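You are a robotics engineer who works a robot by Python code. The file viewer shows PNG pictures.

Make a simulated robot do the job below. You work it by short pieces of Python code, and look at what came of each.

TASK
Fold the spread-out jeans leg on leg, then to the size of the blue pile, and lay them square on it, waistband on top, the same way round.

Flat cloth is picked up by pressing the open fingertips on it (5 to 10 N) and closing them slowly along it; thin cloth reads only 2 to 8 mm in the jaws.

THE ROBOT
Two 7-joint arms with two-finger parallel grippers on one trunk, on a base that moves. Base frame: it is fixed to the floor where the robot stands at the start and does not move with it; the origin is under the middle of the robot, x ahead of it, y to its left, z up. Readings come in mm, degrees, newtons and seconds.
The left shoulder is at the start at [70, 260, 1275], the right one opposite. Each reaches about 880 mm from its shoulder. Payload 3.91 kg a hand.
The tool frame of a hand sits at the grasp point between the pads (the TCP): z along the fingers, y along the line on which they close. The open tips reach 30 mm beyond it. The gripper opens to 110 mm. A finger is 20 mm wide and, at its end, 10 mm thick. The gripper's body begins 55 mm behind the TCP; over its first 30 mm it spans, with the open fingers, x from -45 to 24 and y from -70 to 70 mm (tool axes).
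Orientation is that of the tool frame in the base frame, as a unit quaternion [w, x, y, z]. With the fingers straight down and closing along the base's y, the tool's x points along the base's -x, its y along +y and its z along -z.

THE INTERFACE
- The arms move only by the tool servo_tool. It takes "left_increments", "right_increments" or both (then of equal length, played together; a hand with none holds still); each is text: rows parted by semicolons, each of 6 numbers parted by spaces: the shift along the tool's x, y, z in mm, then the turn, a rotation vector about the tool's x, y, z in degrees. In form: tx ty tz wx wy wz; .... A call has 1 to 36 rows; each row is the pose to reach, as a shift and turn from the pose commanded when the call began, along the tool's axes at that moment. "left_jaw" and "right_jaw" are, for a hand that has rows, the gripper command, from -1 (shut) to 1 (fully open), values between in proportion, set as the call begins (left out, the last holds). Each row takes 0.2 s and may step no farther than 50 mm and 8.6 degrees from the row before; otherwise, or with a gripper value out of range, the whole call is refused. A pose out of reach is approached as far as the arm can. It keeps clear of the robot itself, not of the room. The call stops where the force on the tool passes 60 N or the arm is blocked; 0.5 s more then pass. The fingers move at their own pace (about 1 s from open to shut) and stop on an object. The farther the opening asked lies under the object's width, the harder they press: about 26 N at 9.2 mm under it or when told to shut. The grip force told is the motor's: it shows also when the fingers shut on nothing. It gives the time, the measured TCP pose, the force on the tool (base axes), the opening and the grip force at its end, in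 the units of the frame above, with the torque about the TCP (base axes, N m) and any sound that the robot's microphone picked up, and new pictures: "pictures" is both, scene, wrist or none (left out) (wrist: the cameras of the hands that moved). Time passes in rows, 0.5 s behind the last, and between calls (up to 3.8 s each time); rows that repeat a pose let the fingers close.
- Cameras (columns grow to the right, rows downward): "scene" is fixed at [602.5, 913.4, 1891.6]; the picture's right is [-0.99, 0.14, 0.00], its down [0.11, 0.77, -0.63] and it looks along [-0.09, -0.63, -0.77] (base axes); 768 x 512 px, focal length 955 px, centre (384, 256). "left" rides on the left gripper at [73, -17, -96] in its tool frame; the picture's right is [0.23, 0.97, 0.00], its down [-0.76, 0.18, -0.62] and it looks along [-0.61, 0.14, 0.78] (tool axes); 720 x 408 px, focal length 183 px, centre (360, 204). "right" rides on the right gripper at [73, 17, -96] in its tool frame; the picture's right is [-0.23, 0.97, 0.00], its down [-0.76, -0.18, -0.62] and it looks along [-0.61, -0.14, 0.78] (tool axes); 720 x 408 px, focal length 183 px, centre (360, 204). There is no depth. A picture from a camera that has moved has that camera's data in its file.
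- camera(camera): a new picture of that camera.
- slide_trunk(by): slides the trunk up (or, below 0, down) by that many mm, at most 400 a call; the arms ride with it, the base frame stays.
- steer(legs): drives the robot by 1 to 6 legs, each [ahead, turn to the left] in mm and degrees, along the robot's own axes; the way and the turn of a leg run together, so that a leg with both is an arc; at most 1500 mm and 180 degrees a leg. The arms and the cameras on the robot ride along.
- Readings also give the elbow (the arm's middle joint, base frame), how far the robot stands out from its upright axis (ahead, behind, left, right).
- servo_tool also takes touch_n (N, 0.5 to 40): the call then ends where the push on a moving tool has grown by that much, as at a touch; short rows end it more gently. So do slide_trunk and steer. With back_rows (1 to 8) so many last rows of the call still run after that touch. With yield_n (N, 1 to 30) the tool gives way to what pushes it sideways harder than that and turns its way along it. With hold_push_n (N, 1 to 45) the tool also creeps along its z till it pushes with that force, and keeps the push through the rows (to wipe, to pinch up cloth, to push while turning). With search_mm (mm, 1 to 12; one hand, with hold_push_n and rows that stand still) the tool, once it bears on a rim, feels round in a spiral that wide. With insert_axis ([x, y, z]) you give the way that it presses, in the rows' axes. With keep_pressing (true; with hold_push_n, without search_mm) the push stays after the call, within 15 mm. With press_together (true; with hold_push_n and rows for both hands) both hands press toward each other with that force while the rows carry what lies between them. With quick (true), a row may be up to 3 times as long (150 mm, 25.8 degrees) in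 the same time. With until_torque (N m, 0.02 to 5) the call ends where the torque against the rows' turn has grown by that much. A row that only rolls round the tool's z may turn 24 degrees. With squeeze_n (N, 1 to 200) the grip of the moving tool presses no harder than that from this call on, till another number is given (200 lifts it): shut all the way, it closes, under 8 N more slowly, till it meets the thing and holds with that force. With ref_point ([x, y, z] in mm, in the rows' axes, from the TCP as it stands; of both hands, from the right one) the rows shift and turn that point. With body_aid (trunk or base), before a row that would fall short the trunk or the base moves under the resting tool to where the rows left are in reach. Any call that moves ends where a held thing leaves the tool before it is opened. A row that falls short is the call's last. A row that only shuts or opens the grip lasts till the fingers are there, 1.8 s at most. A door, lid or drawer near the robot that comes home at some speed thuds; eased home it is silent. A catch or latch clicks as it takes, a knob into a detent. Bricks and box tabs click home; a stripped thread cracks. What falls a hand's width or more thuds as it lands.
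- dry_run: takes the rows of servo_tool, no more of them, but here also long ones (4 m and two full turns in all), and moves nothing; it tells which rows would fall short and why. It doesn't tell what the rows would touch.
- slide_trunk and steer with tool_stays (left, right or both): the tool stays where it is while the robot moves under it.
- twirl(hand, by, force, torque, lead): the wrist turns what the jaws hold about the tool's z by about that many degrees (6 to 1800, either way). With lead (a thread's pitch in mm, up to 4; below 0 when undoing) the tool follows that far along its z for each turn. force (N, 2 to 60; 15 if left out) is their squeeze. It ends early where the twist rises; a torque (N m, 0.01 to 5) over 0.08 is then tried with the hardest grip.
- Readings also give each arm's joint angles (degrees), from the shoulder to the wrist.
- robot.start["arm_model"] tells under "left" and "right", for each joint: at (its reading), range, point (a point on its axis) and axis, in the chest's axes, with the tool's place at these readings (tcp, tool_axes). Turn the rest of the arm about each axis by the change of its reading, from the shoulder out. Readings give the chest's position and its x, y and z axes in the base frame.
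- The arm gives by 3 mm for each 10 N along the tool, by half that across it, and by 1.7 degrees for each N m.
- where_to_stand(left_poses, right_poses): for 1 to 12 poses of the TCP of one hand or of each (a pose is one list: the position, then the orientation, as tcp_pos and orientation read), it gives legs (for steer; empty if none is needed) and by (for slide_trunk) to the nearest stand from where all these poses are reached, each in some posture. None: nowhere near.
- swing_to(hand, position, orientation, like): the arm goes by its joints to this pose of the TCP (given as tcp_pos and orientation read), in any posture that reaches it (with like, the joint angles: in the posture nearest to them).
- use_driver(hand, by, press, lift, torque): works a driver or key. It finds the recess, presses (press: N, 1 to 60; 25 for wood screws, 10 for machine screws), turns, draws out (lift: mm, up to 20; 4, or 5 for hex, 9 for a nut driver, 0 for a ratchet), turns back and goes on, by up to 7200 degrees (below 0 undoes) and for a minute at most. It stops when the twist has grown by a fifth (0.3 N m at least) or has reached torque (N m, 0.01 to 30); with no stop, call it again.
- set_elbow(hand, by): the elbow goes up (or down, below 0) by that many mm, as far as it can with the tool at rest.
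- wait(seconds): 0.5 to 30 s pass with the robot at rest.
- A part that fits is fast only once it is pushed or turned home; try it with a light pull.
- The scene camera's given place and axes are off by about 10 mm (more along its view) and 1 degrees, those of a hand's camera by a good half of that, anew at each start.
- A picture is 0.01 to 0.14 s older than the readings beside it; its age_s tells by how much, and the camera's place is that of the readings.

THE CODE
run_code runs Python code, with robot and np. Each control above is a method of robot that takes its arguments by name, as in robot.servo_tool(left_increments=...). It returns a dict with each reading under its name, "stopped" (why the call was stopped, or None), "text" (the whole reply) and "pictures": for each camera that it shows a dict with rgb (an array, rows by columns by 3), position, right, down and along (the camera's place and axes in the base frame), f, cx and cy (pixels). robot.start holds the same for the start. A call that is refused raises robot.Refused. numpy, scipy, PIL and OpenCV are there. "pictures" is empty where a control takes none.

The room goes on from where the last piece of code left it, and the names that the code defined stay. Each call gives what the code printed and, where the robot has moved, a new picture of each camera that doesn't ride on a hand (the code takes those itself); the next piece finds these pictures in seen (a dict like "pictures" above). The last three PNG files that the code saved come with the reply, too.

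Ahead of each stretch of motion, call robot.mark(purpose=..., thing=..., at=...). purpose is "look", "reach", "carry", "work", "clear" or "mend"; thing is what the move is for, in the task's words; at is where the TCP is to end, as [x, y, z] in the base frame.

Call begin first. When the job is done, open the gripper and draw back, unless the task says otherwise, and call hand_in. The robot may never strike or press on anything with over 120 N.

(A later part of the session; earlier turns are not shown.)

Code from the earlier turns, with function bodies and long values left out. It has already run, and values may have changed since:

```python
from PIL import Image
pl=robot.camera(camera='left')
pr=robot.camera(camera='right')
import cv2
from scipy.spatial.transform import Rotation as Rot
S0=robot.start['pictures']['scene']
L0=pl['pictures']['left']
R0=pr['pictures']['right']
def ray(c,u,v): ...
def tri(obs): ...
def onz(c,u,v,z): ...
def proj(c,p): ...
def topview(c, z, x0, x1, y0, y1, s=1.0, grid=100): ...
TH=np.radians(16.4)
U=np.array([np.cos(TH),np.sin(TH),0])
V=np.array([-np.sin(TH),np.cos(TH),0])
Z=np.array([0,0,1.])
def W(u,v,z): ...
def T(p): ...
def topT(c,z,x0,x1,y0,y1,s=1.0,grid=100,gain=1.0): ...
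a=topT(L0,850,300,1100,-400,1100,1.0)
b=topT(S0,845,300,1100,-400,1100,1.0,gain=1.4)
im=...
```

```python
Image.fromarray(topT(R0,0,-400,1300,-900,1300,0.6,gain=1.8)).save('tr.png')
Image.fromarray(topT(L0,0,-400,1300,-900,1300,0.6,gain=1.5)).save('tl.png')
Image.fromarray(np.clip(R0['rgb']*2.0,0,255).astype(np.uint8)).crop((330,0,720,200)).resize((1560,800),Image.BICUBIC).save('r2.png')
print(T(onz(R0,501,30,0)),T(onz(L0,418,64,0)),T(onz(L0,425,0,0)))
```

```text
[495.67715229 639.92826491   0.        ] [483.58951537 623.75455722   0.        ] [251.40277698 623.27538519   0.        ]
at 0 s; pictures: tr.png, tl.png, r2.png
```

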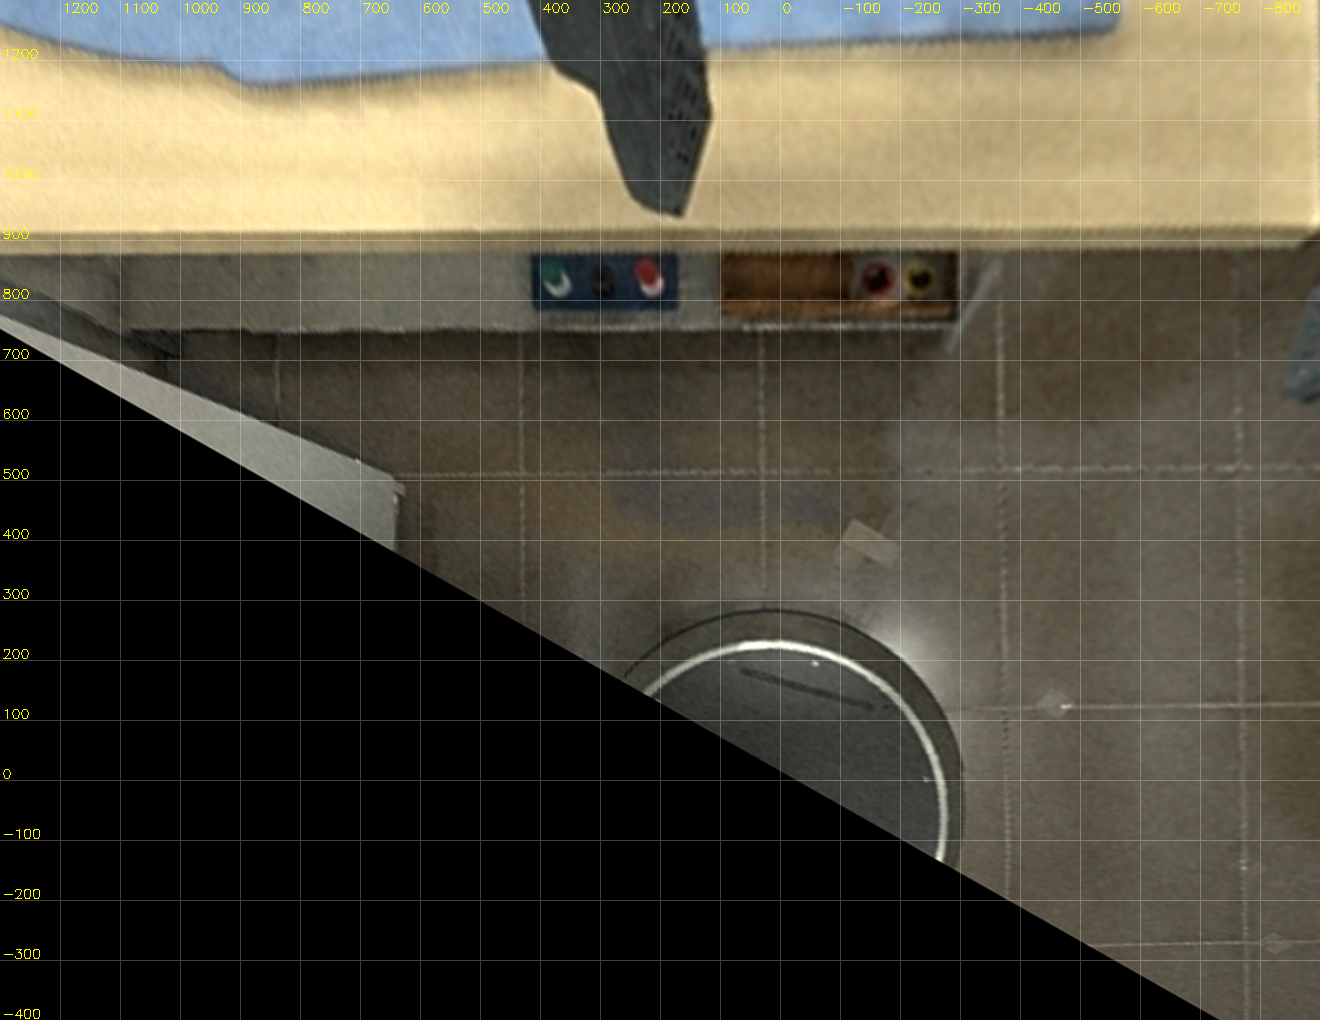

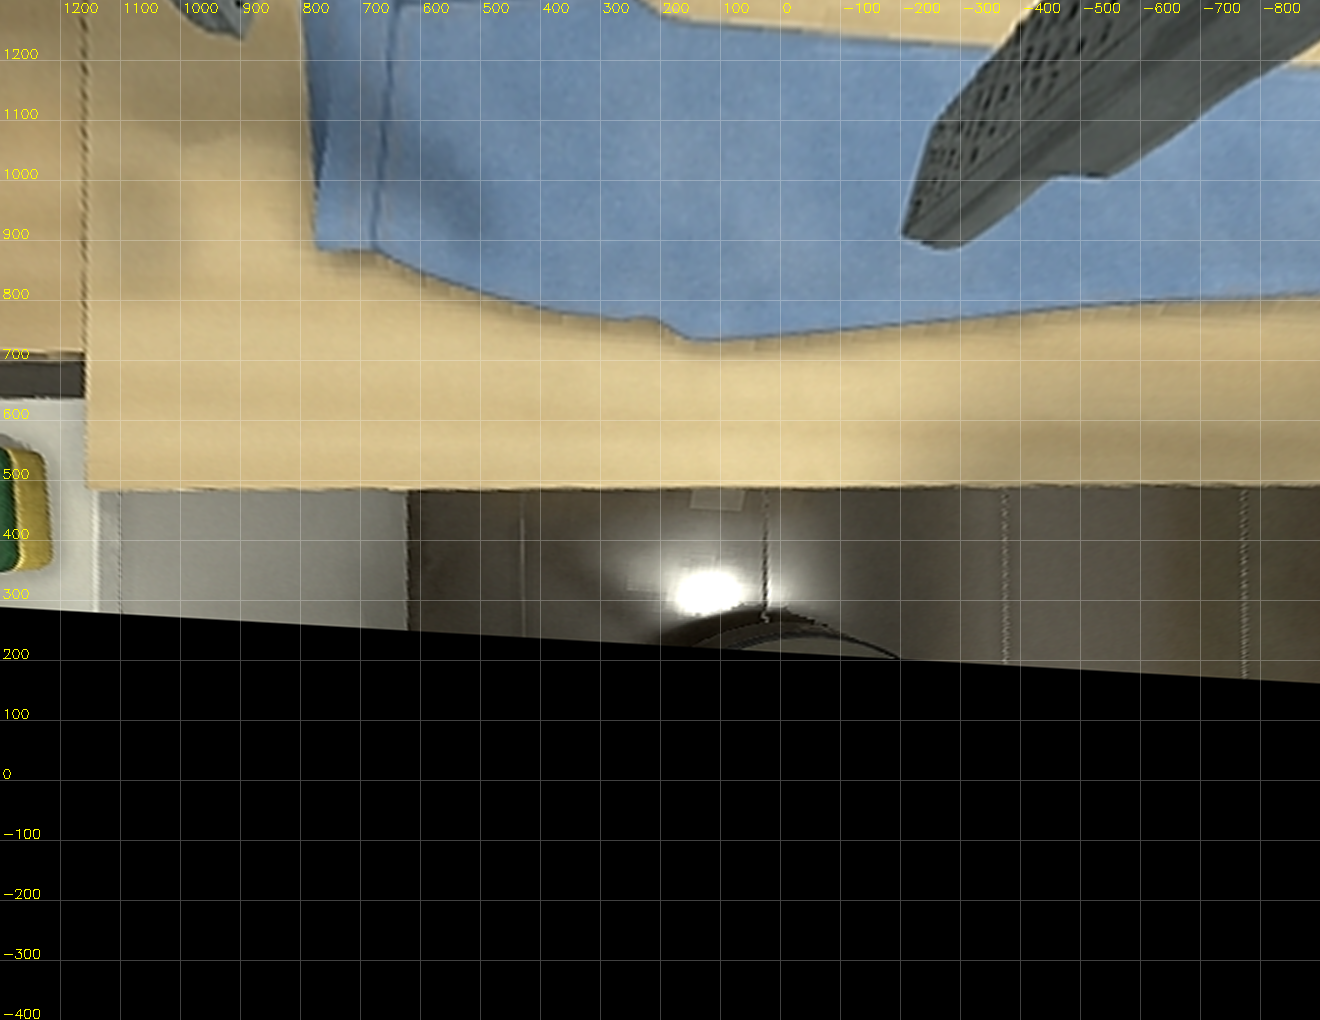

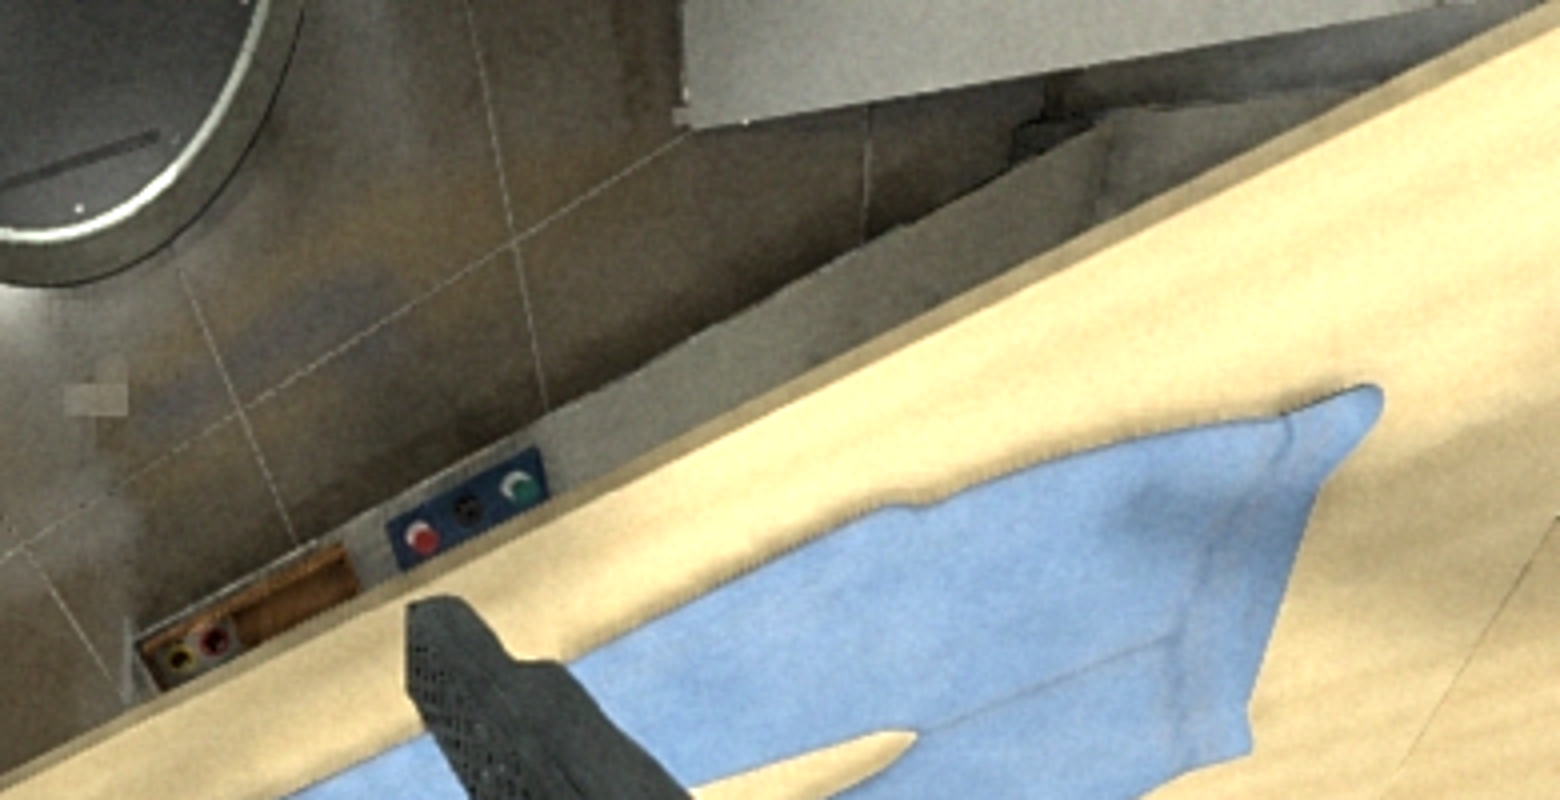

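```python
import time
from scipy.optimize import least_squares
AM=robot.start['arm_model']
def fk(h,q):
    m=AM[h];Rm=np.eye(3);t=np.zeros(3);pts=[]
    for i in range(7):
        a=np.array(m['axis'][i]);a/=np.linalg.norm(a);p=np.array(m['point'][i])
        pts.append(Rm@p+t)
        Ri=Rot.from_rotvec(a*np.radians(q[i]-m['at'][i])).as_matrix()
        t=t+Rm@(p-Ri@p);Rm=Rm@Ri
    return Rm@np.array(m['tcp'])+t, Rm@np.array(m['tool_axes']).T, np.array(pts)
def ik(h,p,Rt,q0,w=0.02):
    rg=np.array(AM[h]['range']);lo=rg[:,0]+3;hi=rg[:,1]-3
    q0=np.clip(np.array(q0,float),lo+.1,hi-.1)
    def f(q):
        a,b,_=fk(h,q)
        return np.r_[a-p,300*Rot.from_matrix(b@Rt.T).as_rotvec(),w*(q-q0)]
    r=least_squares(f,q0,bounds=(lo,hi))
    return r.x,np.linalg.norm(r.fun[:6])
def Rz(d): return Rot.from_euler('z',d,degrees=True).as_matrix()
def Rax(a,d): return Rot.from_rotvec(np.array(a,float)/np.linalg.norm(a)*np.radians(d)).as_matrix()
RD=np.diag([-1.,1,-1])
def toolT(yaw,tilt=0,tdir=0):
    # table-frame tool rotation; yaw: direction the camera looks (0=+u); fingers lean towards tdir by tilt
    d=np.array([np.cos(np.radians(tdir)),np.sin(np.radians(tdir)),0])
    return Rax(np.cross([0,0,-1],d),tilt)@Rz(yaw)@RD
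def plan(h,base,seq,q0=None,zc=1275):
    q=np.array(AM[h]['at']) if q0 is None else q0
    B=Rz(base[2]);o=np.array([base[0],base[1],zc])
    pc,Rc,_=fk(h,q);pc=B@pc+o;Rc=B@Rc
    for p,Rt in seq:
        p=np.array(p,float);rv=Rot.from_matrix(Rt@Rc.T).as_rotvec();emax=0
        for s in np.linspace(0,1,9)[1:]:
            q,e=ik(h,B.T@(pc+(p-pc)*s-o),B.T@Rot.from_rotvec(rv*s).as_matrix()@Rc,q);emax=max(e,emax)
        pc,Rc=p,Rt
        pts=fk(h,q)[2]@B.T+o
        print(h,p,'err %.0f %.0f'%(e,emax),np.round(q),'elb',np.round(pts[3]),'wr',np.round(pts[5]))
    return q
for base in [(270,200,0),(270,100,0)]:
    print(base)
    plan('left',base,[((835,400,1050),toolT(-90)),((835,400,880),toolT(-90)),((700,400,970),toolT(-90,20)),((570,400,890),toolT(-90,40))])
    plan('right',base,[((915,-150,1050),toolT(90)),((915,-150,880),toolT(90)),((750,-150,1020),toolT(90,20)),((570,-170,890),toolT(90,40))])
    plan('right',base,[((915,-150,1050),toolT(-90)),((915,-150,880),toolT(-90)),((750,-150,1020),toolT(-90,20)),((570,-170,890),toolT(-90,40))])
```

```text
(270, 200, 0)
left [ 835.  400. 1050.] err 79 79 [-63. 144.  58. 108. -59.  14.  72.] elb [ 634.  661. 1406.] wr [ 783.  474. 1258.]
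left [835. 400. 880.] err 156 156 [-63. 144.  33. 113. -33.   3.  69.] elb [ 633.  669. 1396.] wr [ 752.  519. 1162.]
left [700. 400. 970.] err 68 140 [-63. 144.  41. 138. -45. -25.  86.] elb [ 634.  666. 1399.] wr [ 640.  470. 1179.]
left [570. 400. 890.] err 172 172 [-63. 144.   9. 141.  -1. -44.  54.] elb [ 629.  678. 1388.] wr [ 585.  523. 1122.]
right [ 915. -150. 1050.] err 384 384 [ 110.  -10. -144.  141.  -81.  -41. -169.] elb [ 694.   25. 1381.] wr [ 596.   36. 1143.]
right [ 915. -150.  880.] err 388 388 [ 101.   -9. -144.  141.  -81.  -44. -169.] elb [ 709.   15. 1322.] wr [ 574.   31. 1103.]
right [ 750. -150. 1020.] err 259 367 [ 107.  -18. -144.  141.  -81.  -34. -169.] elb [ 687.   72. 1354.] wr [ 574.   61. 1123.]
right [ 570. -170.  890.] err 245 248 [  94.  -20. -144.  141.  -81.  -29. -169.] elb [ 690.   86. 1274.] wr [ 529.   68. 1074.]
right [ 915. -150. 1050.] err 0 0 [ 106.   26. -123.   61.  -74.   25. -145.] elb [ 682. -204. 1356.] wr [ 915. -150. 1240.]
right [ 915. -150.  880.] err 0 0 [  88.   23. -125.   52.  -59.   19. -145.] elb [ 697. -186. 1244.] wr [ 915. -150. 1070.]
right [ 750. -150. 1020.] err 0 0 [ 109.   55. -118.  127.  -67.  -17. -112.] elb [ 570. -355. 1339.] wr [ 685. -150. 1199.]
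right [ 570. -170.  890.] err 37 37 [ -24.   43.   12.  141.  -70.  -56. -169.] elb [ 259. -325. 1015.] wr [ 484. -177. 1036.]
(270, 100, 0)
left [ 835.  400. 1050.] err 25 25 [-63. 144.  51.  99. -62.  17.  61.] elb [ 634.  563. 1404.] wr [ 814.  419. 1247.]
left [835. 400. 880.] err 110 110 [-63. 144.  25. 107. -30.   6.  63.] elb [ 632.  572. 1393.] wr [ 767.  465. 1143.]
left [700. 400. 970.] err 3 91 [-63. 144.  31. 136. -41. -31.  82.] elb [ 633.  569. 1395.] wr [ 635.  402. 1150.]
left [570. 400. 890.] err 29 99 [-35.  28.  -7. 141.  -0. -63. -61.] elb [175. 537. 982.] wr [ 456.  406. 1008.]
right [ 915. -150. 1050.] err 352 352 [ 111.  -16. -144.  141.  -81.  -45. -169.] elb [ 684.  -38. 1378.] wr [ 587.  -44. 1140.]
right [ 915. -150.  880.] err 356 356 [ 101.  -15. -144.  141.  -81.  -46. -169.] elb [ 699.  -46. 1322.] wr [ 564.  -49. 1102.]
right [ 750. -150. 1020.] err 205 333 [ 107.  -20. -144.  141.  -81.  -40. -169.] elb [ 682.  -14. 1352.] wr [ 569.  -32. 1121.]
right [ 570. -170.  890.] err 182 190 [  93.  -20. -144.  141.  -81.  -36. -169.] elb [ 690.  -14. 1271.] wr [ 527.  -32. 1072.]
right [ 915. -150. 1050.] err 0 0 [ 105.   18. -120.   65.  -74.   24. -134.] elb [ 699. -251. 1358.] wr [ 915. -150. 1240.]
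right [ 915. -150.  880.] err 0 0 [  88.   15. -123.   55.  -60.   17. -135.] elb [ 712. -232. 1245.] wr [ 915. -150. 1070.]
right [ 750. -150. 1020.] err 0 0 [ 107.   37. -116.  129.  -69.  -19.  -91.] elb [ 648. -367. 1357.] wr [ 685. -150. 1199.]
right [ 570. -170.  890.] err 34 39 [  72.   34. -144.  141.  -35.  -99. -103.] elb [ 639. -357. 1149.] wr [ 459. -167. 1003.]
at 0 s; pictures: none, as the robot has not moved
```

```python
def _rod(a,t):
    K=np.array([[0,-a[2],a[1]],[a[2],0,-a[0]],[-a[1],a[0],0]]);return np.eye(3)+np.sin(t)*K+(1-np.cos(t))*K@K
AX={h:np.array([np.array(a)/np.linalg.norm(a) for a in AM[h]['axis']]) for h in AM}
PT={h:np.array(AM[h]['point']) for h in AM};RG={h:np.array(AM[h]['range']) for h in AM}
def fkj(h,q):
    m=AM[h];Rm=np.eye(3);t=np.zeros(3);pts=[];axs=[]
    for i in range(7):
        a=AX[h][i];p=PT[h][i];pts.append(Rm@p+t);axs.append(Rm@a)
        Ri=_rod(a,np.radians(q[i]-m['at'][i]));t=t+Rm@(p-Ri@p);Rm=Rm@Ri
    P=Rm@np.array(m['tcp'])+t;pts=np.array(pts);axs=np.array(axs)
    J=np.vstack([np.cross(axs,P-pts).T,300*axs.T])
    return P,Rm@np.array(m['tool_axes']).T,pts,J
def marg(h,q): return np.min(np.minimum(q-RG[h][:,0],RG[h][:,1]-q))
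def ik2(h,p,Rt,q,n=40,cent=0.0):
    q=np.array(q,float);lo=RG[h][:,0]+2;hi=RG[h][:,1]-2
    for k in range(n):
        P,Rc,pts,J=fkj(h,q)
        e=np.r_[p-P,300*Rot.from_matrix(Rt@Rc.T).as_rotvec()]
        if np.linalg.norm(e)<0.5 and (cent==0 or k>8):break
        Ji=J.T@np.linalg.inv(J@J.T+100*np.eye(6))
        dq=np.degrees(Ji@e)
        if cent and k<n-6:
            g=np.exp(-(q-lo)/12)-np.exp(-(hi-q)/12)
            dq+=(np.eye(7)-np.linalg.pinv(J)@J)@g*cent
        dq*=min(1,15/np.abs(dq).max())
        q=np.clip(q+dq,lo,hi)
    return q,np.linalg.norm(e)
rng=np.random.default_rng(0)
def allsol(h,base,p,Rt,zc=1275,N=40,show=True):
    B=Rz(base[2]);o=np.array([base[0],base[1],zc]);out=[]
    for i in range(N):
        q,e=ik2(h,B.T@(np.array(p)-o),B.T@Rt,rng.uniform(RG[h][:,0],RG[h][:,1]),80,cent=0)
        if e<2:
            for _ in range(4): q,e=ik2(h,B.T@(np.array(p)-o),B.T@Rt,q,20,cent=25)
            if e<2 and all(np.abs(q-s).max()>25 for s in out): out.append(q)
    out.sort(key=lambda q:-marg(h,q))
    if show:
        print(h,p)
        for q in out[:4]: print('    m%3.0f'%marg(h,q),np.round(q),'elb',np.round(fkj(h,q)[2][3]@B.T+o))
    return out
t=time.time()
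base=(250,150,0)
for yaw in (-90,90,0):
    print('YAW',yaw)
    allsol('left',base,(835,400,880),toolT(yaw));allsol('left',base,(570,400,890),toolT(yaw,35))
    allsol('right',base,(915,-150,880),toolT(yaw));allsol('right',base,(570,-170,890),toolT(yaw,35))
print(time.time()-t)
```

```text
YAW -90
left (835, 400, 880)
    m 23 [  90.   24. -120.   77.  -61.    6.   55.] elb [ 677.  537. 1257.]
left (570, 400, 890)
right (915, -150, 880)
    m 20 [  87.   15. -127.   44.  -60.   24. -143.] elb [ 690. -183. 1236.]
    m 16 [ 86.  -7. 124.  42.  62.  22. -41.] elb [ 696.  -88. 1231.]
    m 12 [  48.    3.   15.   51.  -44. -103.  121.] elb [ 622. -139. 1046.]
    m 12 [  47.    3.   -8.   54.   35. -103.   59.] elb [ 617. -125. 1039.]
right (570, -170, 890)
YAW 90
left (835, 400, 880)
    m 24 [  90.   23. -120.   77.  -60.    6. -125.] elb [ 678.  536. 1258.]
left (570, 400, 890)
right (915, -150, 880)
    m 21 [  86.   15. -123.   42.  -63.   22.   34.] elb [ 690. -183. 1230.]
    m 16 [ 87.  -7. 127.  43.  60.  23. 137.] elb [ 697.  -87. 1234.]
    m 14 [  51.    5.   15.   45.  -58. -101.  -45.] elb [ 633. -151. 1064.]
    m 12 [  47.    3.   -8.   54.   35. -103. -121.] elb [ 617. -125. 1039.]
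right (570, -170, 890)
YAW 0
left (835, 400, 880)
    m 21 [  88.   24. -117.   76.  -63.    5.  144.] elb [ 676.  539. 1250.]
left (570, 400, 890)
right (915, -150, 880)
    m 21 [  85.   15. -122.   42.  -63.   21.  123.] elb [ 690. -183. 1229.]
    m 16 [  85.   -7.  123.   41.   63.   21. -130.] elb [ 696.  -88. 1228.]
    m 13 [  49.    3.   15.   50.  -47. -102.   34.] elb [ 624. -141. 1050.]
    m 12 [  48.    3.   -9.   52.   42. -103.  -37.] elb [ 621. -123. 1044.]
right (570, -170, 890)
8.480603456497192
at 0 s; pictures: none, as the robot has not moved
```

```python
def track(h,base,seq,q,zc=1275,n=5,show=False):
    B=Rz(base[2]);o=np.array([base[0],base[1],zc]);res=[]
    pc,Rc=np.array(seq[0][0],float),seq[0][1]
    q,e=ik2(h,B.T@(pc-o),B.T@Rc,q,80)
    for _ in range(3): q,e=ik2(h,B.T@(pc-o),B.T@Rc,q,20,cent=25)
    res.append((e,marg(h,q),q))
    for p,Rt in seq[1:]:
        p=np.array(p,float);rv=Rot.from_matrix(Rt@Rc.T).as_rotvec();em=0;mm=99
        for s in np.linspace(0,1,n+1)[1:]:
            q,e=ik2(h,B.T@(pc+(p-pc)*s-o),B.T@Rot.from_rotvec(rv*s).as_matrix()@Rc,q,16,cent=15);em=max(em,e);mm=min(mm,marg(h,q))
        pc,Rc=p,Rt;res.append((em,mm,q))
    if show:
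        for (p,_),(e,m,q) in zip(seq,res):
            pts=fkj(h,q)[2]@B.T+o
            print(h,np.round(p),'e%.0f m%.0f'%(e,m),np.round(q),'elb',np.round(pts[3]),'wr',np.round(pts[5]))
    return res
qA=[90,24,-120,77,-61,6,55];qAr=[86,15,-123,42,-63,22,34]
for bu in (200,250,300):
  for bv in (130,230,300):
    for zc in (1275,1350,1420):
        s=''
        for tl in (20,35):
            a=track('left',(bu,bv,0),[((835,400,880),toolT(-90)),((700,400,970),toolT(-90,tl/2)),((570,400,890),toolT(-90,tl))],qA,zc)
            b=track('right',(bu,bv,0),[((915,-150,880),toolT(90)),((750,-150,1020),toolT(90,tl/2)),((570,-170,890),toolT(90,tl))],qAr,zc)
            s+=' | tl%d L '%tl+' '.join('%.0f/%.0f'%(e,m) for e,m,_ in a)+' R '+' '.join('%.0f/%.0f'%(e,m) for e,m,_ in b)
        print(bu,bv,zc,s)
```

```text
200 130 1275  | tl20 L 0/22 0/22 0/6 R 114/2 0/21 0/6 | tl35 L 0/22 0/22 253/2 R 114/2 0/22 0/3
200 130 1350  | tl20 L 0/25 0/23 0/17 R 209/2 0/17 0/18 | tl35 L 0/25 0/25 0/16 R 209/2 844/2 676/2
200 130 1420  | tl20 L 0/13 0/27 0/29 R 220/2 116/2 0/28 | tl35 L 0/13 0/29 0/28 R 220/2 75/2 0/27
200 230 1275  | tl20 L 0/22 0/22 0/8 R 159/2 0/17 0/12 | tl35 L 0/22 0/22 107/2 R 159/2 0/20 0/10
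200 230 1350  | tl20 L 0/24 0/23 0/17 R 208/2 0/4 0/22 | tl35 L 0/24 0/23 93/2 R 208/2 0/12 0/21
200 230 1420  | tl20 L 8/2 0/24 0/25 R 207/2 170/2 0/31 | tl35 L 8/2 0/25 0/19 R 207/2 137/2 0/32
200 300 1275  | tl20 L 0/21 0/21 0/14 R 203/2 0/5 0/19 | tl35 L 0/21 0/22 33/2 R 203/2 941/2 882/2
200 300 1350  | tl20 L 0/14 0/23 0/14 R 204/2 91/2 0/26 | tl35 L 0/14 0/22 34/2 R 204/2 51/2 0/27
200 300 1420  | tl20 L 132/2 0/18 0/18 R 201/2 173/2 0/32 | tl35 L 132/2 0/19 5/2 R 201/2 1067/2 789/2
250 130 1275  | tl20 L 0/23 0/18 39/2 R 0/21 0/20 32/2 | tl35 L 0/23 0/13 366/2 R 0/21 0/20 98/2
250 130 1350  | tl20 L 0/26 0/22 0/11 R 0/13 0/22 0/11 | tl35 L 0/26 0/20 1/10 R 0/13 0/22 0/10
250 130 1420  | tl20 L 0/29 0/25 0/23 R 149/2 0/24 0/24 | tl35 L 0/29 0/27 0/22 R 149/2 0/25 0/22
250 230 1275  | tl20 L 0/23 0/20 14/2 R 0/21 0/18 0/5 | tl35 L 0/23 0/15 237/2 R 0/21 0/19 0/4
250 230 1350  | tl20 L 0/25 0/22 0/8 R 0/2 0/21 0/17 | tl35 L 0/25 0/21 163/2 R 0/2 0/23 0/15
250 230 1420  | tl20 L 0/27 0/23 0/18 R 165/2 943/2 727/2 | tl35 L 0/27 0/22 16/2 R 165/2 1181/2 862/2
250 300 1275  | tl20 L 0/23 0/23 0/7 R 0/7 0/16 0/13 | tl35 L 0/23 0/21 73/2 R 0/7 0/18 0/12
250 300 1350  | tl20 L 0/23 0/22 0/8 R 99/2 0/21 0/23 | tl35 L 0/23 0/20 91/2 R 99/2 0/25 0/21
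250 300 1420  | tl20 L 0/19 0/22 0/12 R 175/2 0/13 0/32 | tl35 L 0/19 0/20 106/2 R 175/2 0/17 0/32
300 130 1275  | tl20 L 0/23 0/7 362/2 R 0/23 0/15 283/2 | tl35 L 0/23 0/3 358/2 R 0/23 0/10 166/2
300 130 1350  | tl20 L 0/26 0/15 79/2 R 0/25 0/20 0/5 | tl35 L 0/26 0/11 183/2 R 0/25 0/15 0/4
300 130 1420  | tl20 L 0/29 0/24 0/19 R 0/29 0/23 0/18 | tl35 L 0/29 0/21 0/16 R 0/29 0/23 0/16
300 230 1275  | tl20 L 0/24 0/10 70/2 R 0/22 0/16 19/2 | tl35 L 0/24 0/6 485/2 R 0/22 0/14 29/2
300 230 1350  | tl20 L 0/25 0/17 90/2 R 0/26 0/20 0/11 | tl35 L 0/25 0/14 456/2 R 0/26 0/19 0/9
300 230 1420  | tl20 L 0/27 0/21 0/5 R 0/24 0/24 0/22 | tl35 L 0/27 0/19 227/2 R 0/24 0/27 0/20
300 300 1275  | tl20 L 0/24 0/15 35/2 R 0/22 0/13 0/8 | tl35 L 0/24 0/12 93/2 R 0/22 0/15 0/7
300 300 1350  | tl20 L 0/24 0/21 8/2 R 0/27 0/19 0/18 | tl35 L 0/24 0/18 131/2 R 0/27 0/23 0/16
300 300 1420  | tl20 L 0/25 0/20 0/4 R 0/5 0/26 0/28 | tl35 L 0/25 0/18 150/2 R 0/5 0/32 0/26
at 0 s; pictures: none, as the robot has not moved
```

```python
RT=Rz(16.4)   # table -> base
last=dict(robot.start)
def upd(r):
    global last
    for k,v in r.items():
        if k not in('pictures',): last[k]=v
    return r
def q2R(q): return Rot.from_quat([q[1],q[2],q[3],q[0]]).as_matrix()
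def R2q(R): x=Rot.from_matrix(R).as_quat();return [float(x[3]),float(x[0]),float(x[1]),float(x[2])]
def pose(h): return RT.T@np.array(last[h+'_tcp_pos'],float), RT.T@q2R(last[h+'_orientation'])
def st(r=None):
    if r is not None: print('stopped:',r.get('stopped'),'t',r.get('time_s'))
    for h in('left','right'):
        p,R=pose(h)
        print(h,'T',np.round(p,1),'z',np.round(R[:,2],2),'y',np.round(R[:,1],2),'F',np.round(RT.T@np.array(last[h+'_wrist_force']),1),'w',last[h+'_grip_width'],'gf',last[h+'_grip_force'],'q',np.round(last[h+'_joint angles']))
    print('base',last['robot x, y, heading'],'chest',last['chest position'])
def cam(n): return robot.camera(camera=n)['pictures'][n]
def save(c,fn,s=2,gain=1.0,box=None):
    im=Image.fromarray(np.clip(c['rgb']*gain,0,255).astype(np.uint8))
    if box: im=im.crop(box)
    im.resize((int(im.width*s),int(im.height*s)),Image.BICUBIC).save(fn)
robot.mark(purpose='reach',thing='jeans',at=[float(x) for x in W(835,400,880)])
r=upd(robot.slide_trunk(by=125));st(r)
L1=cam('left');R1=cam('right');save(L1,'l.png',gain=1.2);save(R1,'r.png',gain=1.4)
```

```text
stopped: None t 2.2
left T [ 517.1  309.9 1259.8] z [-0. -0. -1.] y [ 0.28  0.96 -0.  ] F [0. 0. 0.] w 110.0 gf 0.0 q [-27. 128.  23. 122. -64.  23. 144.]
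right T [ 310.8  -62.6 1273.3] z [ 0.  0. -1.] y [0.28 0.96 0.  ] F [ 0.3 -0.1 -0.1] w 110.0 gf 0.1 q [ 122.   -5.  -91.  122.  -69.   25. -138.]
base [2.8, 2.6, 0.0] chest [0.6, 0.7, 1399.4]
at 2 s; pictures: scene, l.png, r.png
```

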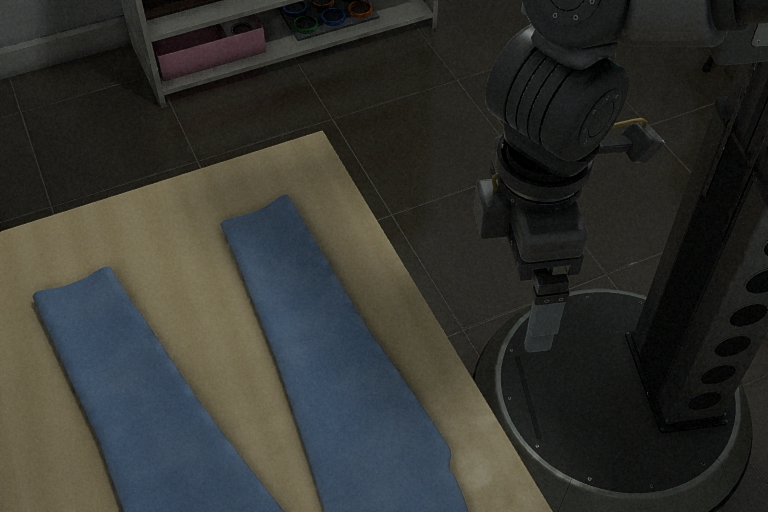

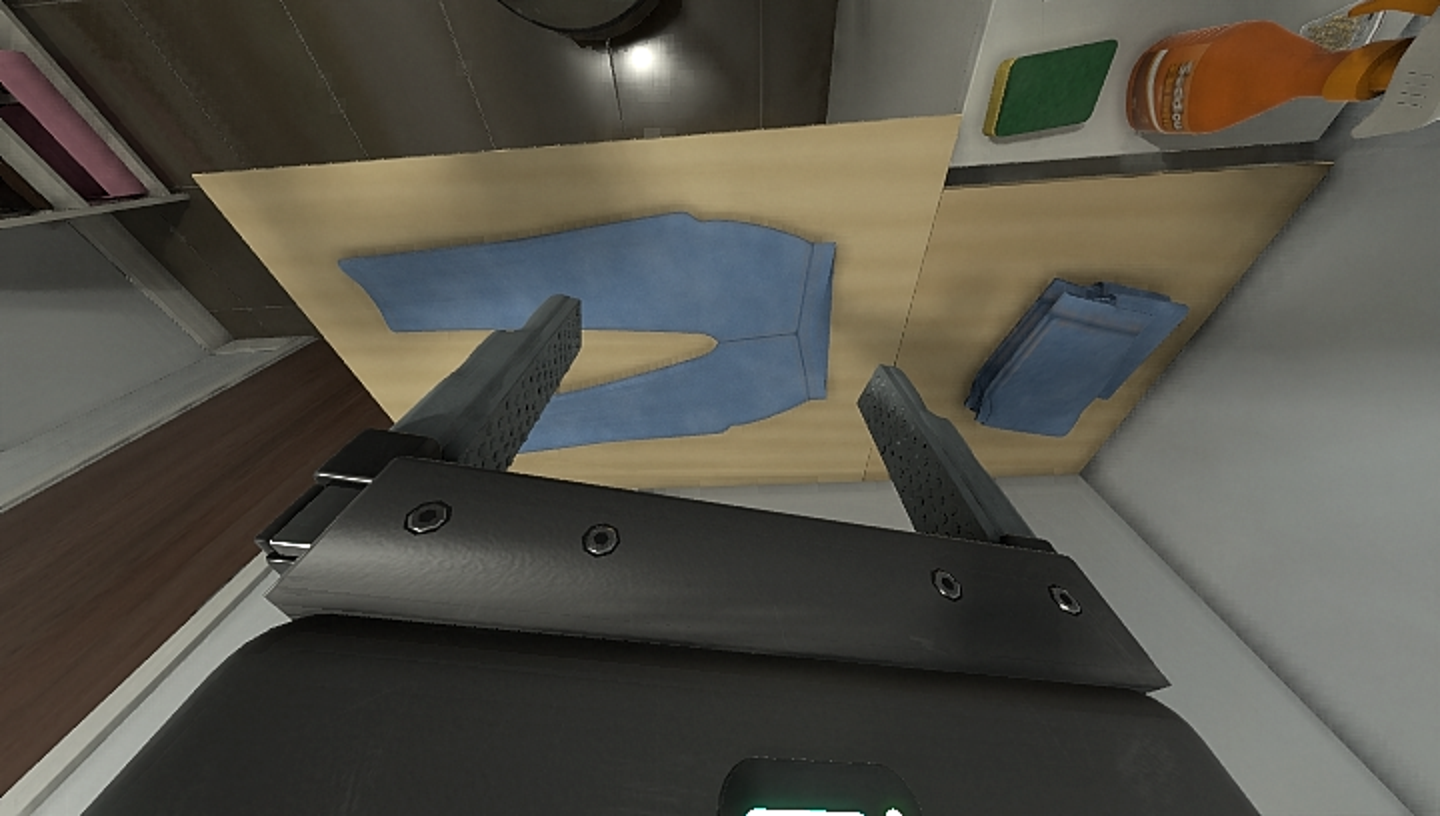

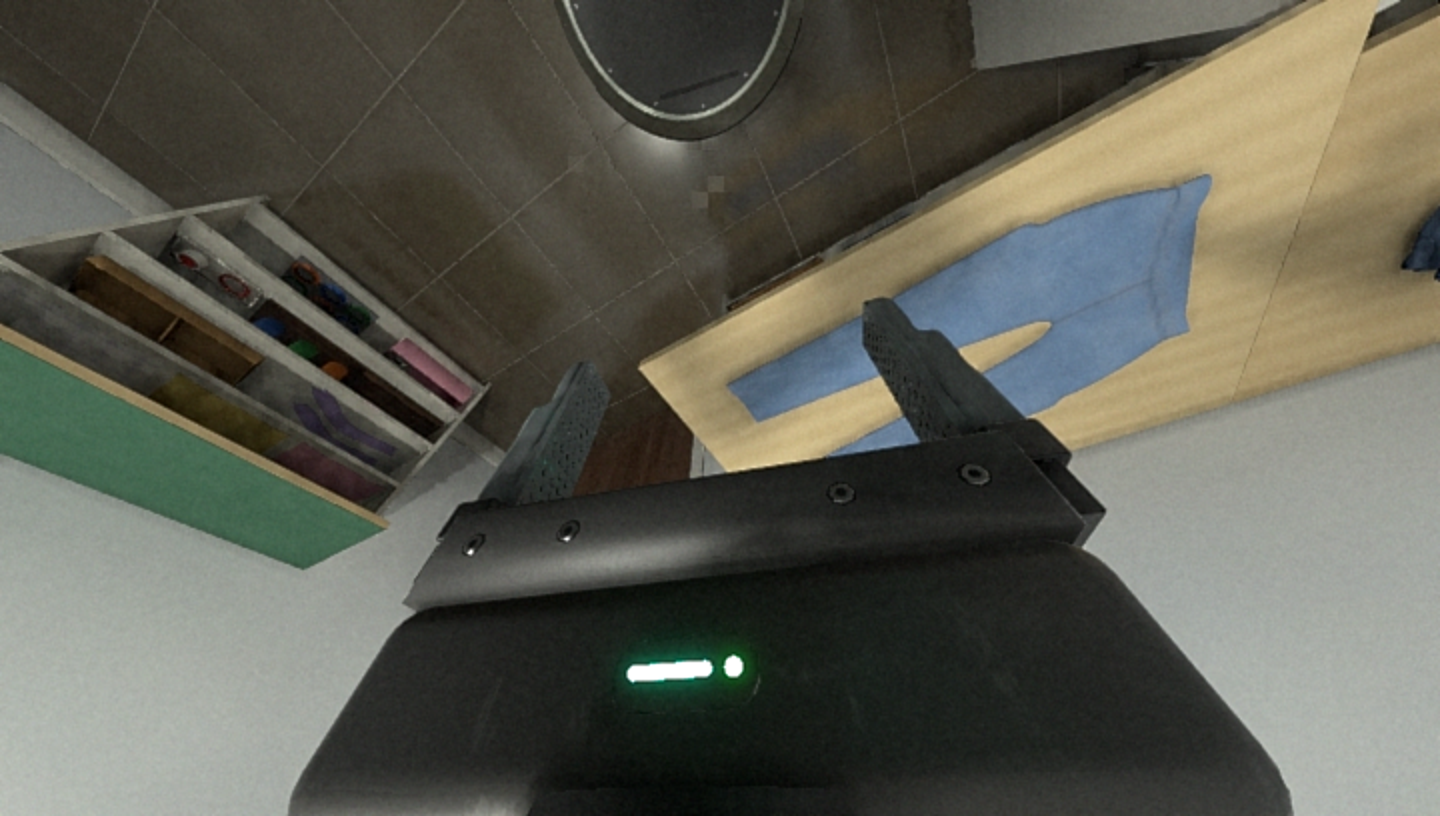

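```python
def triT(obs): p,e=tri(obs);return np.round(T(p)),[float(x) for x in e]
im=Image.fromarray(np.clip(L1['rgb']*1.5,0,255).astype(np.uint8)).crop((460,120,640,245)).resize((1440,1000),Image.BICUBIC);im.save('pile.png')
print('table corner R',triT([(L0,19.5,97),(L1,96.5,87)]))
print('table corner L',triT([(L0,518.5,57),(L1,480.5,57)]))
print('back corner',triT([(L0,568.5,263),(L1,541,236.5)]))
print('waist near',triT([(L0,432.5,139),(L1,417.5,121)]))
print('hem',triT([(L0,120,149),(L1,169,131)]))
print('sponge',triT([(L0,632.5,6.5),(L1,559,20.5)]))
for z in (850,870,890): print(z,np.round(T(onz(L1,565,50,z))))
# bottle top along its axis
for px in [(660,40),(700,35),(719,30),(678,66)]:
    o,d=ray(L1,*px);o=T(o);d=T(d);print(px,np.round(o+d*(770-o[1])/d[1]))
Image.fromarray(topT(L1,850,200,1100,-400,1100,1.0)).save('tl.png')
```

```text
table corner R (array([ 460., -297.,  856.]), [1.0, 1.0])
table corner L (array([456., 581., 837.]), [0.2, 0.2])
back corner (array([1049., 1015.,  858.]), [0.7, 0.7])
waist near (array([572., 448., 875.]), [0.9, 0.9])
hem (array([ 561., -194.,  861.]), [0.6, 0.6])
sponge (array([407., 709., 849.]), [0.2, 0.2])
850 [454. 749. 850.]
870 [453. 731. 870.]
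890 [453. 714. 890.]
(660, 40) [447. 770. 984.]
(700, 35) [ 445.  770. 1023.]
(719, 30) [ 441.  770. 1037.]
(678, 66) [ 478.  770. 1027.]
at 2 s; pictures: pile.png, tl.png
```

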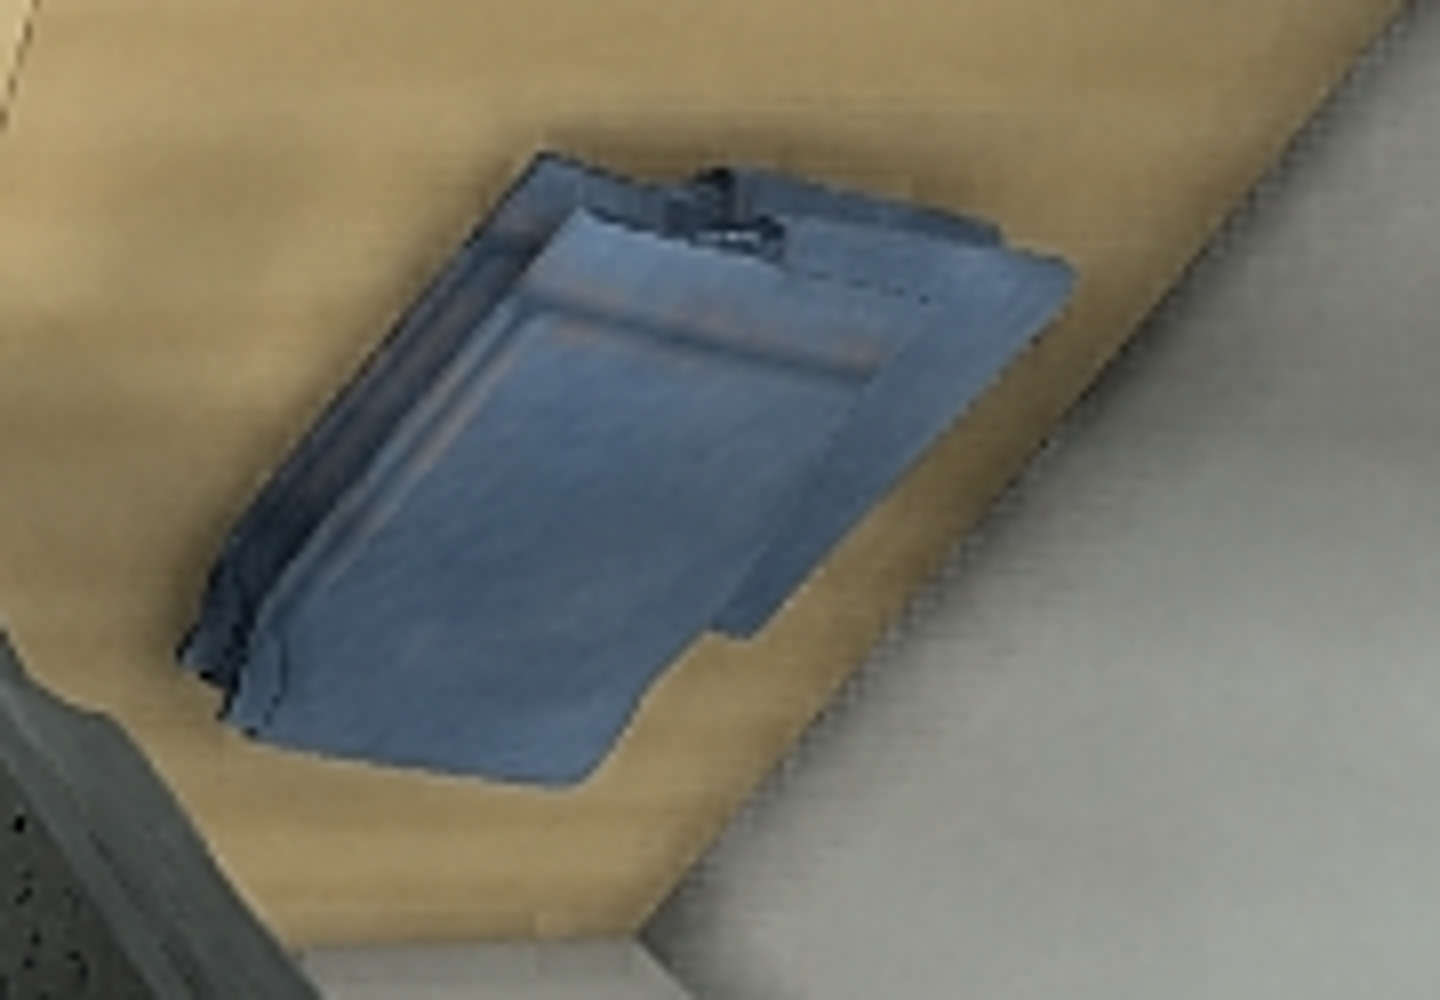

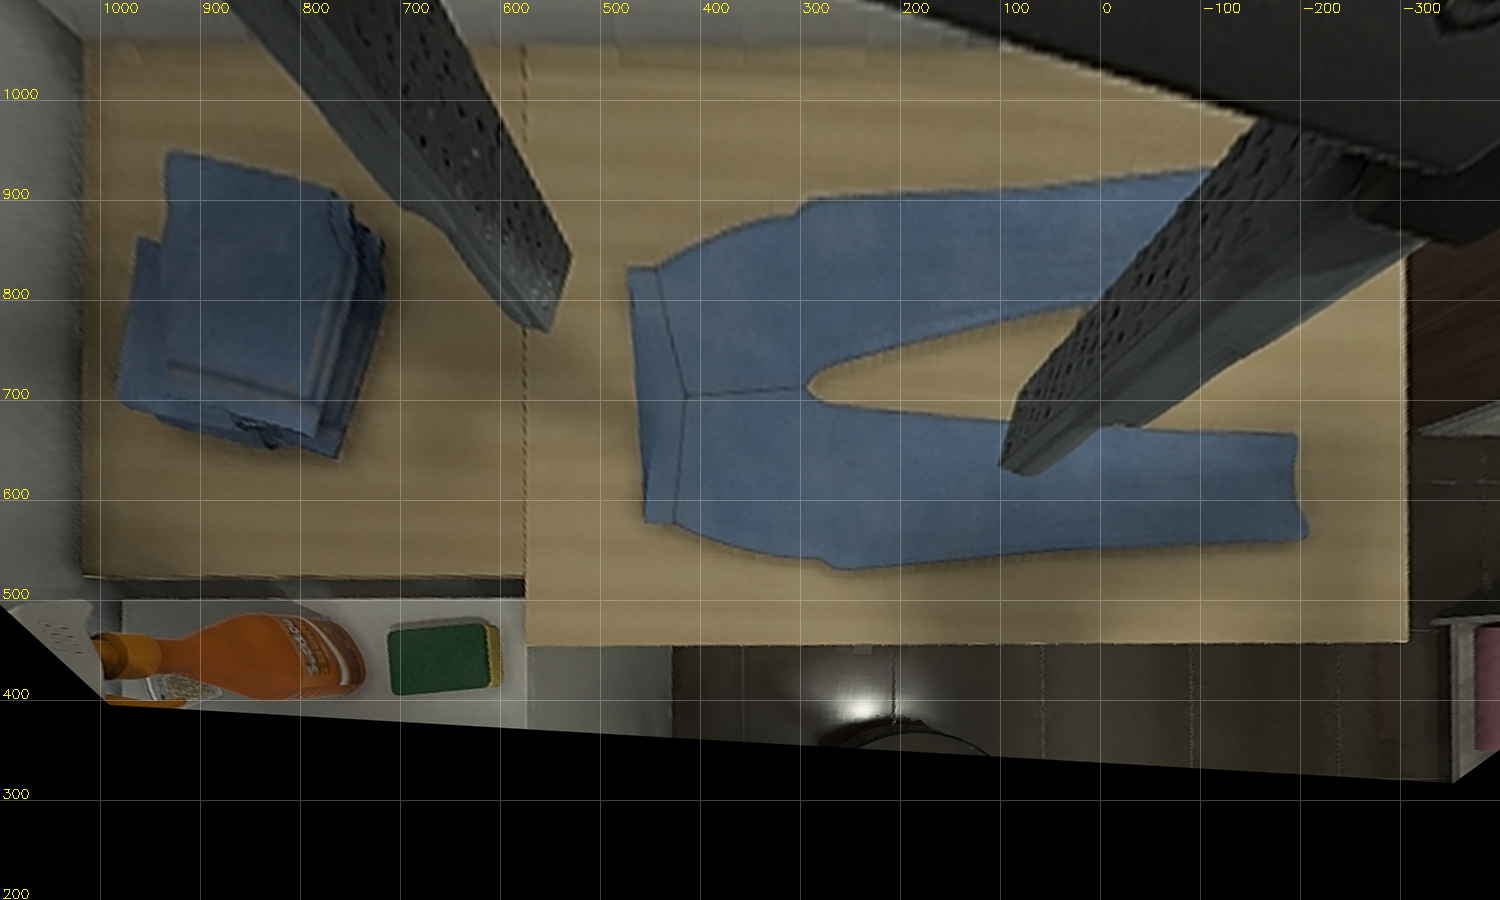

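```python
for n,a,b in [('wb right',(693,237),(580,210)),('far left',(595,860),(578,788)),('far right',(215,815),(250,737)),('near left',(1300,305),(1077,267)),('hem',(830,710),(750,638)),('low wb',(630,155),(545,153)),('seam l',(1035,435),(868,380))]:
    print(n,triT([(L0,490+a[0]/8-.5,140+a[1]/8-.5),(L1,460+b[0]/8-.5,120+b[1]/8-.5)]))
base=(285,140,0);zc=1400
a=track('left',base,[((740,400,1200),toolT(-90)),((835,400,880),toolT(-90)),((700,400,970),toolT(-90,15)),((590,400,890),toolT(-90,35))],qA,zc,show=True)
b=track('right',base,[((840,-150,1200),toolT(90)),((915,-150,880),toolT(90)),((750,-150,1020),toolT(90,15)),((570,-170,890),toolT(90,35))],qAr,zc,show=True)
b2=track('right',base,[((840,-150,1200),toolT(-90)),((915,-150,880),toolT(-90)),((750,-150,1020),toolT(-90,15)),((570,-170,890),toolT(-90,35))],[86,15,-123,42,-63,22,-140],zc,show=True)
print('step 2')
for yaw,j7 in((0,123),(180,-57)):
    track('right',base,[((615,-180,880),toolT(yaw)),((615,20,1080),toolT(yaw,15,-90)),((615,230,900),toolT(yaw,35,-90))],[86,25,-123,100,-63,0,j7],zc,show=True)
print('step 3')
for yaw,j7 in((0,144),(180,-36)):
    track('left',base,[((640,440,880),toolT(yaw)),((640,240,1080),toolT(yaw,15,90)),((640,30,915),toolT(yaw,35,90))],[86,25,-123,100,-63,0,j7],zc,show=True)
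```

```text
wb right (array([644., 744., 896.]), [0.6, 0.6])
far left (array([901., 875., 898.]), [0.9, 0.9])
far right (array([856., 716., 907.]), [0.3, 0.3])
near left (array([673., 916., 897.]), [1.0, 1.0])
hem (array([817., 892., 904.]), [0.2, 0.2])
low wb (array([637., 754., 862.]), [0.5, 0.5])
seam l (array([703., 859., 910.]), [0.1, 0.1])
left [ 740  400 1200] e0 m20 [ 122.   35. -124.  122.  -64.   14.   82.] elb [ 639.  597. 1556.] wr [ 740.  400. 1390.]
left [835 400 880] e0 m21 [  74.   23. -117.   69.  -54.   -3.   48.] elb [ 695.  525. 1287.] wr [ 835.  400. 1070.]
left [700 400 970] e0 m22 [  79.   39. -117.  122.  -61.  -40.   77.] elb [ 657.  619. 1328.] wr [ 651.  400. 1153.]
left [590 400 890] e0 m13 [ 13.  46. -96. 124.  71. -62. -64.] elb [ 414.  650. 1121.] wr [ 481.  400. 1046.]
right [ 840 -150 1200] e0 m18 [ 118.   31. -127.   97.  -66.   21.   62.] elb [ 661. -295. 1540.] wr [ 840. -150. 1390.]
right [ 915 -150  880] e0 m20 [  72.   12. -122.   33.  -54.   18.   32.] elb [ 706. -170. 1265.] wr [ 915. -150. 1070.]
right [ 750 -150 1020] e0 m23 [  88.   44. -116.  119.  -61.  -28.   71.] elb [ 646. -363. 1377.] wr [ 701. -150. 1204.]
right [ 570 -170  890] e0 m14 [ 12.  56. -98. 125.  61. -56. -51.] elb [ 400. -416. 1166.] wr [ 461. -170. 1046.]
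right [ 840 -150 1200] e0 m18 [ 118.   31. -127.   97.  -66.   21. -118.] elb [ 661. -295. 1540.] wr [ 840. -150. 1390.]
right [ 915 -150  880] e0 m20 [  72.   12. -126.   35.  -51.   19. -144.] elb [ 708. -172. 1270.] wr [ 915. -150. 1070.]
right [ 750 -150 1020] e0 m23 [  88.   44. -117.  119.  -61.  -28. -109.] elb [ 647. -362. 1378.] wr [ 701. -150. 1204.]
right [ 570 -170  890] e292 m2 [  35.   50. -133.  124.   78.  -58. -170.] elb [ 488. -396. 1175.] wr [ 462. -171. 1046.]
step 2
right [ 615 -180  880] e0 m25 [  60.   50. -108.  113.  -57.  -33.  147.] elb [ 580. -390. 1257.] wr [ 615. -180. 1070.]
right [ 615   20 1080] e252 m2 [ 102.   -3. -121.  130.  -70.   -0.  170.] elb [ 726.  -73. 1466.] wr [ 615.   69. 1263.]
right [615 230 900] e242 m2 [  51.  -21. -105.   24.  -82.  -36.  170.] elb [ 616.   43. 1179.] wr [715. 172. 980.]
right [ 615 -180  880] e0 m29 [  62.   49. -111.  113.  -55.  -33.  -33.] elb [ 586. -388. 1263.] wr [ 615. -180. 1070.]
right [ 615   20 1080] e0 m12 [ 105.   -5. -124.  130.  -65.   -0.   38.] elb [ 721.  -62. 1482.] wr [ 615.   69. 1264.]
right [615 230 900] e239 m2 [  63.  -21. -139.   47.  -82.    9.    8.] elb [ 652.   34. 1221.] wr [715. 143. 998.]
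step 3
left [640 440 880] e0 m23 [  62.   45. -108.  110.  -59.  -31.  149.] elb [ 603.  649. 1256.] wr [ 640.  440. 1070.]
left [ 640  240 1080] e219 m2 [  98.   -2. -115.  123.  -77.    2.  170.] elb [ 730.  361. 1442.] wr [ 640.  191. 1263.]
left [640  30 915] e277 m2 [  55.  -21. -114.   22.  -82.  -23.  170.] elb [ 630.  238. 1195.] wr [751. 130. 996.]
left [640 440 880] e0 m28 [  64.   45. -113.  110.  -56.  -30.  -30.] elb [ 611.  646. 1265.] wr [ 640.  440. 1070.]
left [ 640  240 1080] e0 m17 [ 105.   -6. -124.  124.  -65.    3.   33.] elb [ 720.  338. 1483.] wr [ 640.  191. 1264.]
left [640  30 915] e271 m2 [  65.  -21. -142.   43.  -82.   14.    5.] elb [ 659.  246. 1232.] wr [ 750.  148. 1013.]
at 2 s; pictures: none, as the robot has not moved
```

```python
for h,qt in(('right',b[0][2]),('left',a[0][2])):
    q0=np.array(last[h+'_joint angles'])
    for s in np.linspace(0,1,7):
        P,Rm,pts,_=fkj(h,q0+(qt-q0)*s);print(h,np.round(P+[0,0,1400]),np.round(Rm[:,2],2),'elb',np.round(pts[3]+[0,0,1400]))
```

```text
right [ 315.   27. 1274.] [ 0.  0. -1.] elb [ 387. -199. 1599.]
right [ 371.    2. 1271.] [ 0.    0.02 -1.  ] elb [ 395. -238. 1594.]
right [ 424.  -35. 1265.] [ 0.01  0.03 -1.  ] elb [ 400. -278. 1587.]
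right [ 472.  -84. 1255.] [ 0.01  0.03 -1.  ] elb [ 400. -319. 1578.]
right [ 511. -144. 1240.] [ 0.01  0.03 -1.  ] elb [ 396. -359. 1567.]
right [ 540. -213. 1222.] [ 0.01  0.02 -1.  ] elb [ 388. -398. 1555.]
right [ 555. -290. 1200.] [-0. -0. -1.] elb [ 376. -435. 1540.]
left [ 408.  442. 1261.] [-0. -0. -1.] elb [ 204.  551. 1603.]
left [ 361.  502. 1235.] [ 0.1  -0.17 -0.98] elb [ 106.  610. 1542.]
left [ 353.  468. 1175.] [ 0.14 -0.41 -0.9 ] elb [  83.  637. 1441.]
left [ 380.  372. 1138.] [ 0.08 -0.59 -0.81] elb [ 142.  631. 1361.]
left [ 406.  274. 1140.] [-0.06 -0.6  -0.8 ] elb [ 244.  594. 1353.]
left [ 423.  227. 1157.] [-0.13 -0.39 -0.91] elb [ 332.  533. 1427.]
left [ 455.  260. 1200.] [-0.  0. -1.] elb [ 354.  457. 1556.]
at 2 s; pictures: none, as the robot has not moved
```

```python
robot.mark(purpose='reach',thing='jeans',at=[float(x) for x in W(915,-150,880)])
r=upd(robot.swing_to(hand='right',position=[555,-290,1190],orientation=R2q(toolT(90)),like=[float(x) for x in b[0][2]]));st(r)
robot.mark(purpose='reach',thing='jeans',at=[float(x) for x in W(835,400,880)])
r=upd(robot.swing_to(hand='left',position=[470,260,1190],orientation=R2q(toolT(-90)),like=[float(x) for x in a[0][2]]));st(r)
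print(r['text'])
L2=cam('left');R2=cam('right');save(L2,'l.png',gain=1.2);save(R2,'r.png',gain=1.4)
```

```text
stopped: None t 6.4
left T [ 516.7  309.4 1260.5] z [-0.  0. -1.] y [ 0.28  0.96 -0.  ] F [-0.1  0.   0. ] w 110.0 gf 0.2 q [-27. 128.  23. 122. -64.  23. 144.]
right T [ 450.4 -434.7 1189.8] z [ 0. -0. -1.] y [-0.96  0.29 -0.  ] F [ 0.2  0.3 -0.1] w 110.0 gf 0.1 q [ 115.   32. -124.   96.  -68.   18.   62.]
base [2.8, 2.6, 0.0] chest [0.3, -0.0, 1400.1]
stopped: None t 11.7
left T [ 524.8  116.5 1190.3] z [-0. -0. -1.] y [ 0.96 -0.28  0.  ] F [-0.2  0.1 -0.3] w 110.0 gf 0.1 q [ 118.   36. -121.  118.  -67.   13.   79.]
right T [ 450.5 -435.1 1189.4] z [ 0. -0. -1.] y [-0.96  0.29 -0.  ] F [-0.2 -0.  -0.1] w 110.0 gf 0.2 q [ 115.   32. -124.   96.  -68.   18.   62.]
base [2.8, 2.6, 0.0] chest [0.2, -0.3, 1400.1]
time_s: 11.7
left_tcp_pos: [470.6, 259.9, 1190.3]
left_orientation: [0.001, 0.708, 0.707, -0.001]
left_wrist_force: [-0.2, 0.0, -0.3]
left_moment: [0.0, -0.03, 0.0]
left_grip_width: 110.0
left_grip_force: 0.1
left_joint angles: [117.8, 35.5, -121.2, 118.4, -66.9, 13.1, 79.3]
left_elbow: [364.0, 458.0, 1537.0]
right_tcp_pos: [555.0, -290.2, 1189.4]
right_orientation: [0.0, -0.706, 0.708, -0.001]
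right_wrist_force: [-0.2, -0.1, -0.1]
right_moment: [0.02, -0.03, 0.0]
right_grip_width: 110.0
right_grip_force: 0.2
right_joint angles: [114.9, 32.2, -123.6, 96.4, -68.1, 18.4, 61.6]
right_elbow: [380.0, -440.0, 1525.0]
trunk travel left (down, up): [-910.0, 30.0]
robot x, y, heading: [2.8, 2.6, 0.0]
stands out: [620.0, 280.0, 540.0, 520.0]
chest position: [0.2, -0.3, 1400.1]
chest axes: [[1.0, 0.0, -0.0001], [0.0, 1.0, 0.0002], [0.0001, -0.0002, 1.0]]
at 12 s; pictures: scene, l.png, r.png
```

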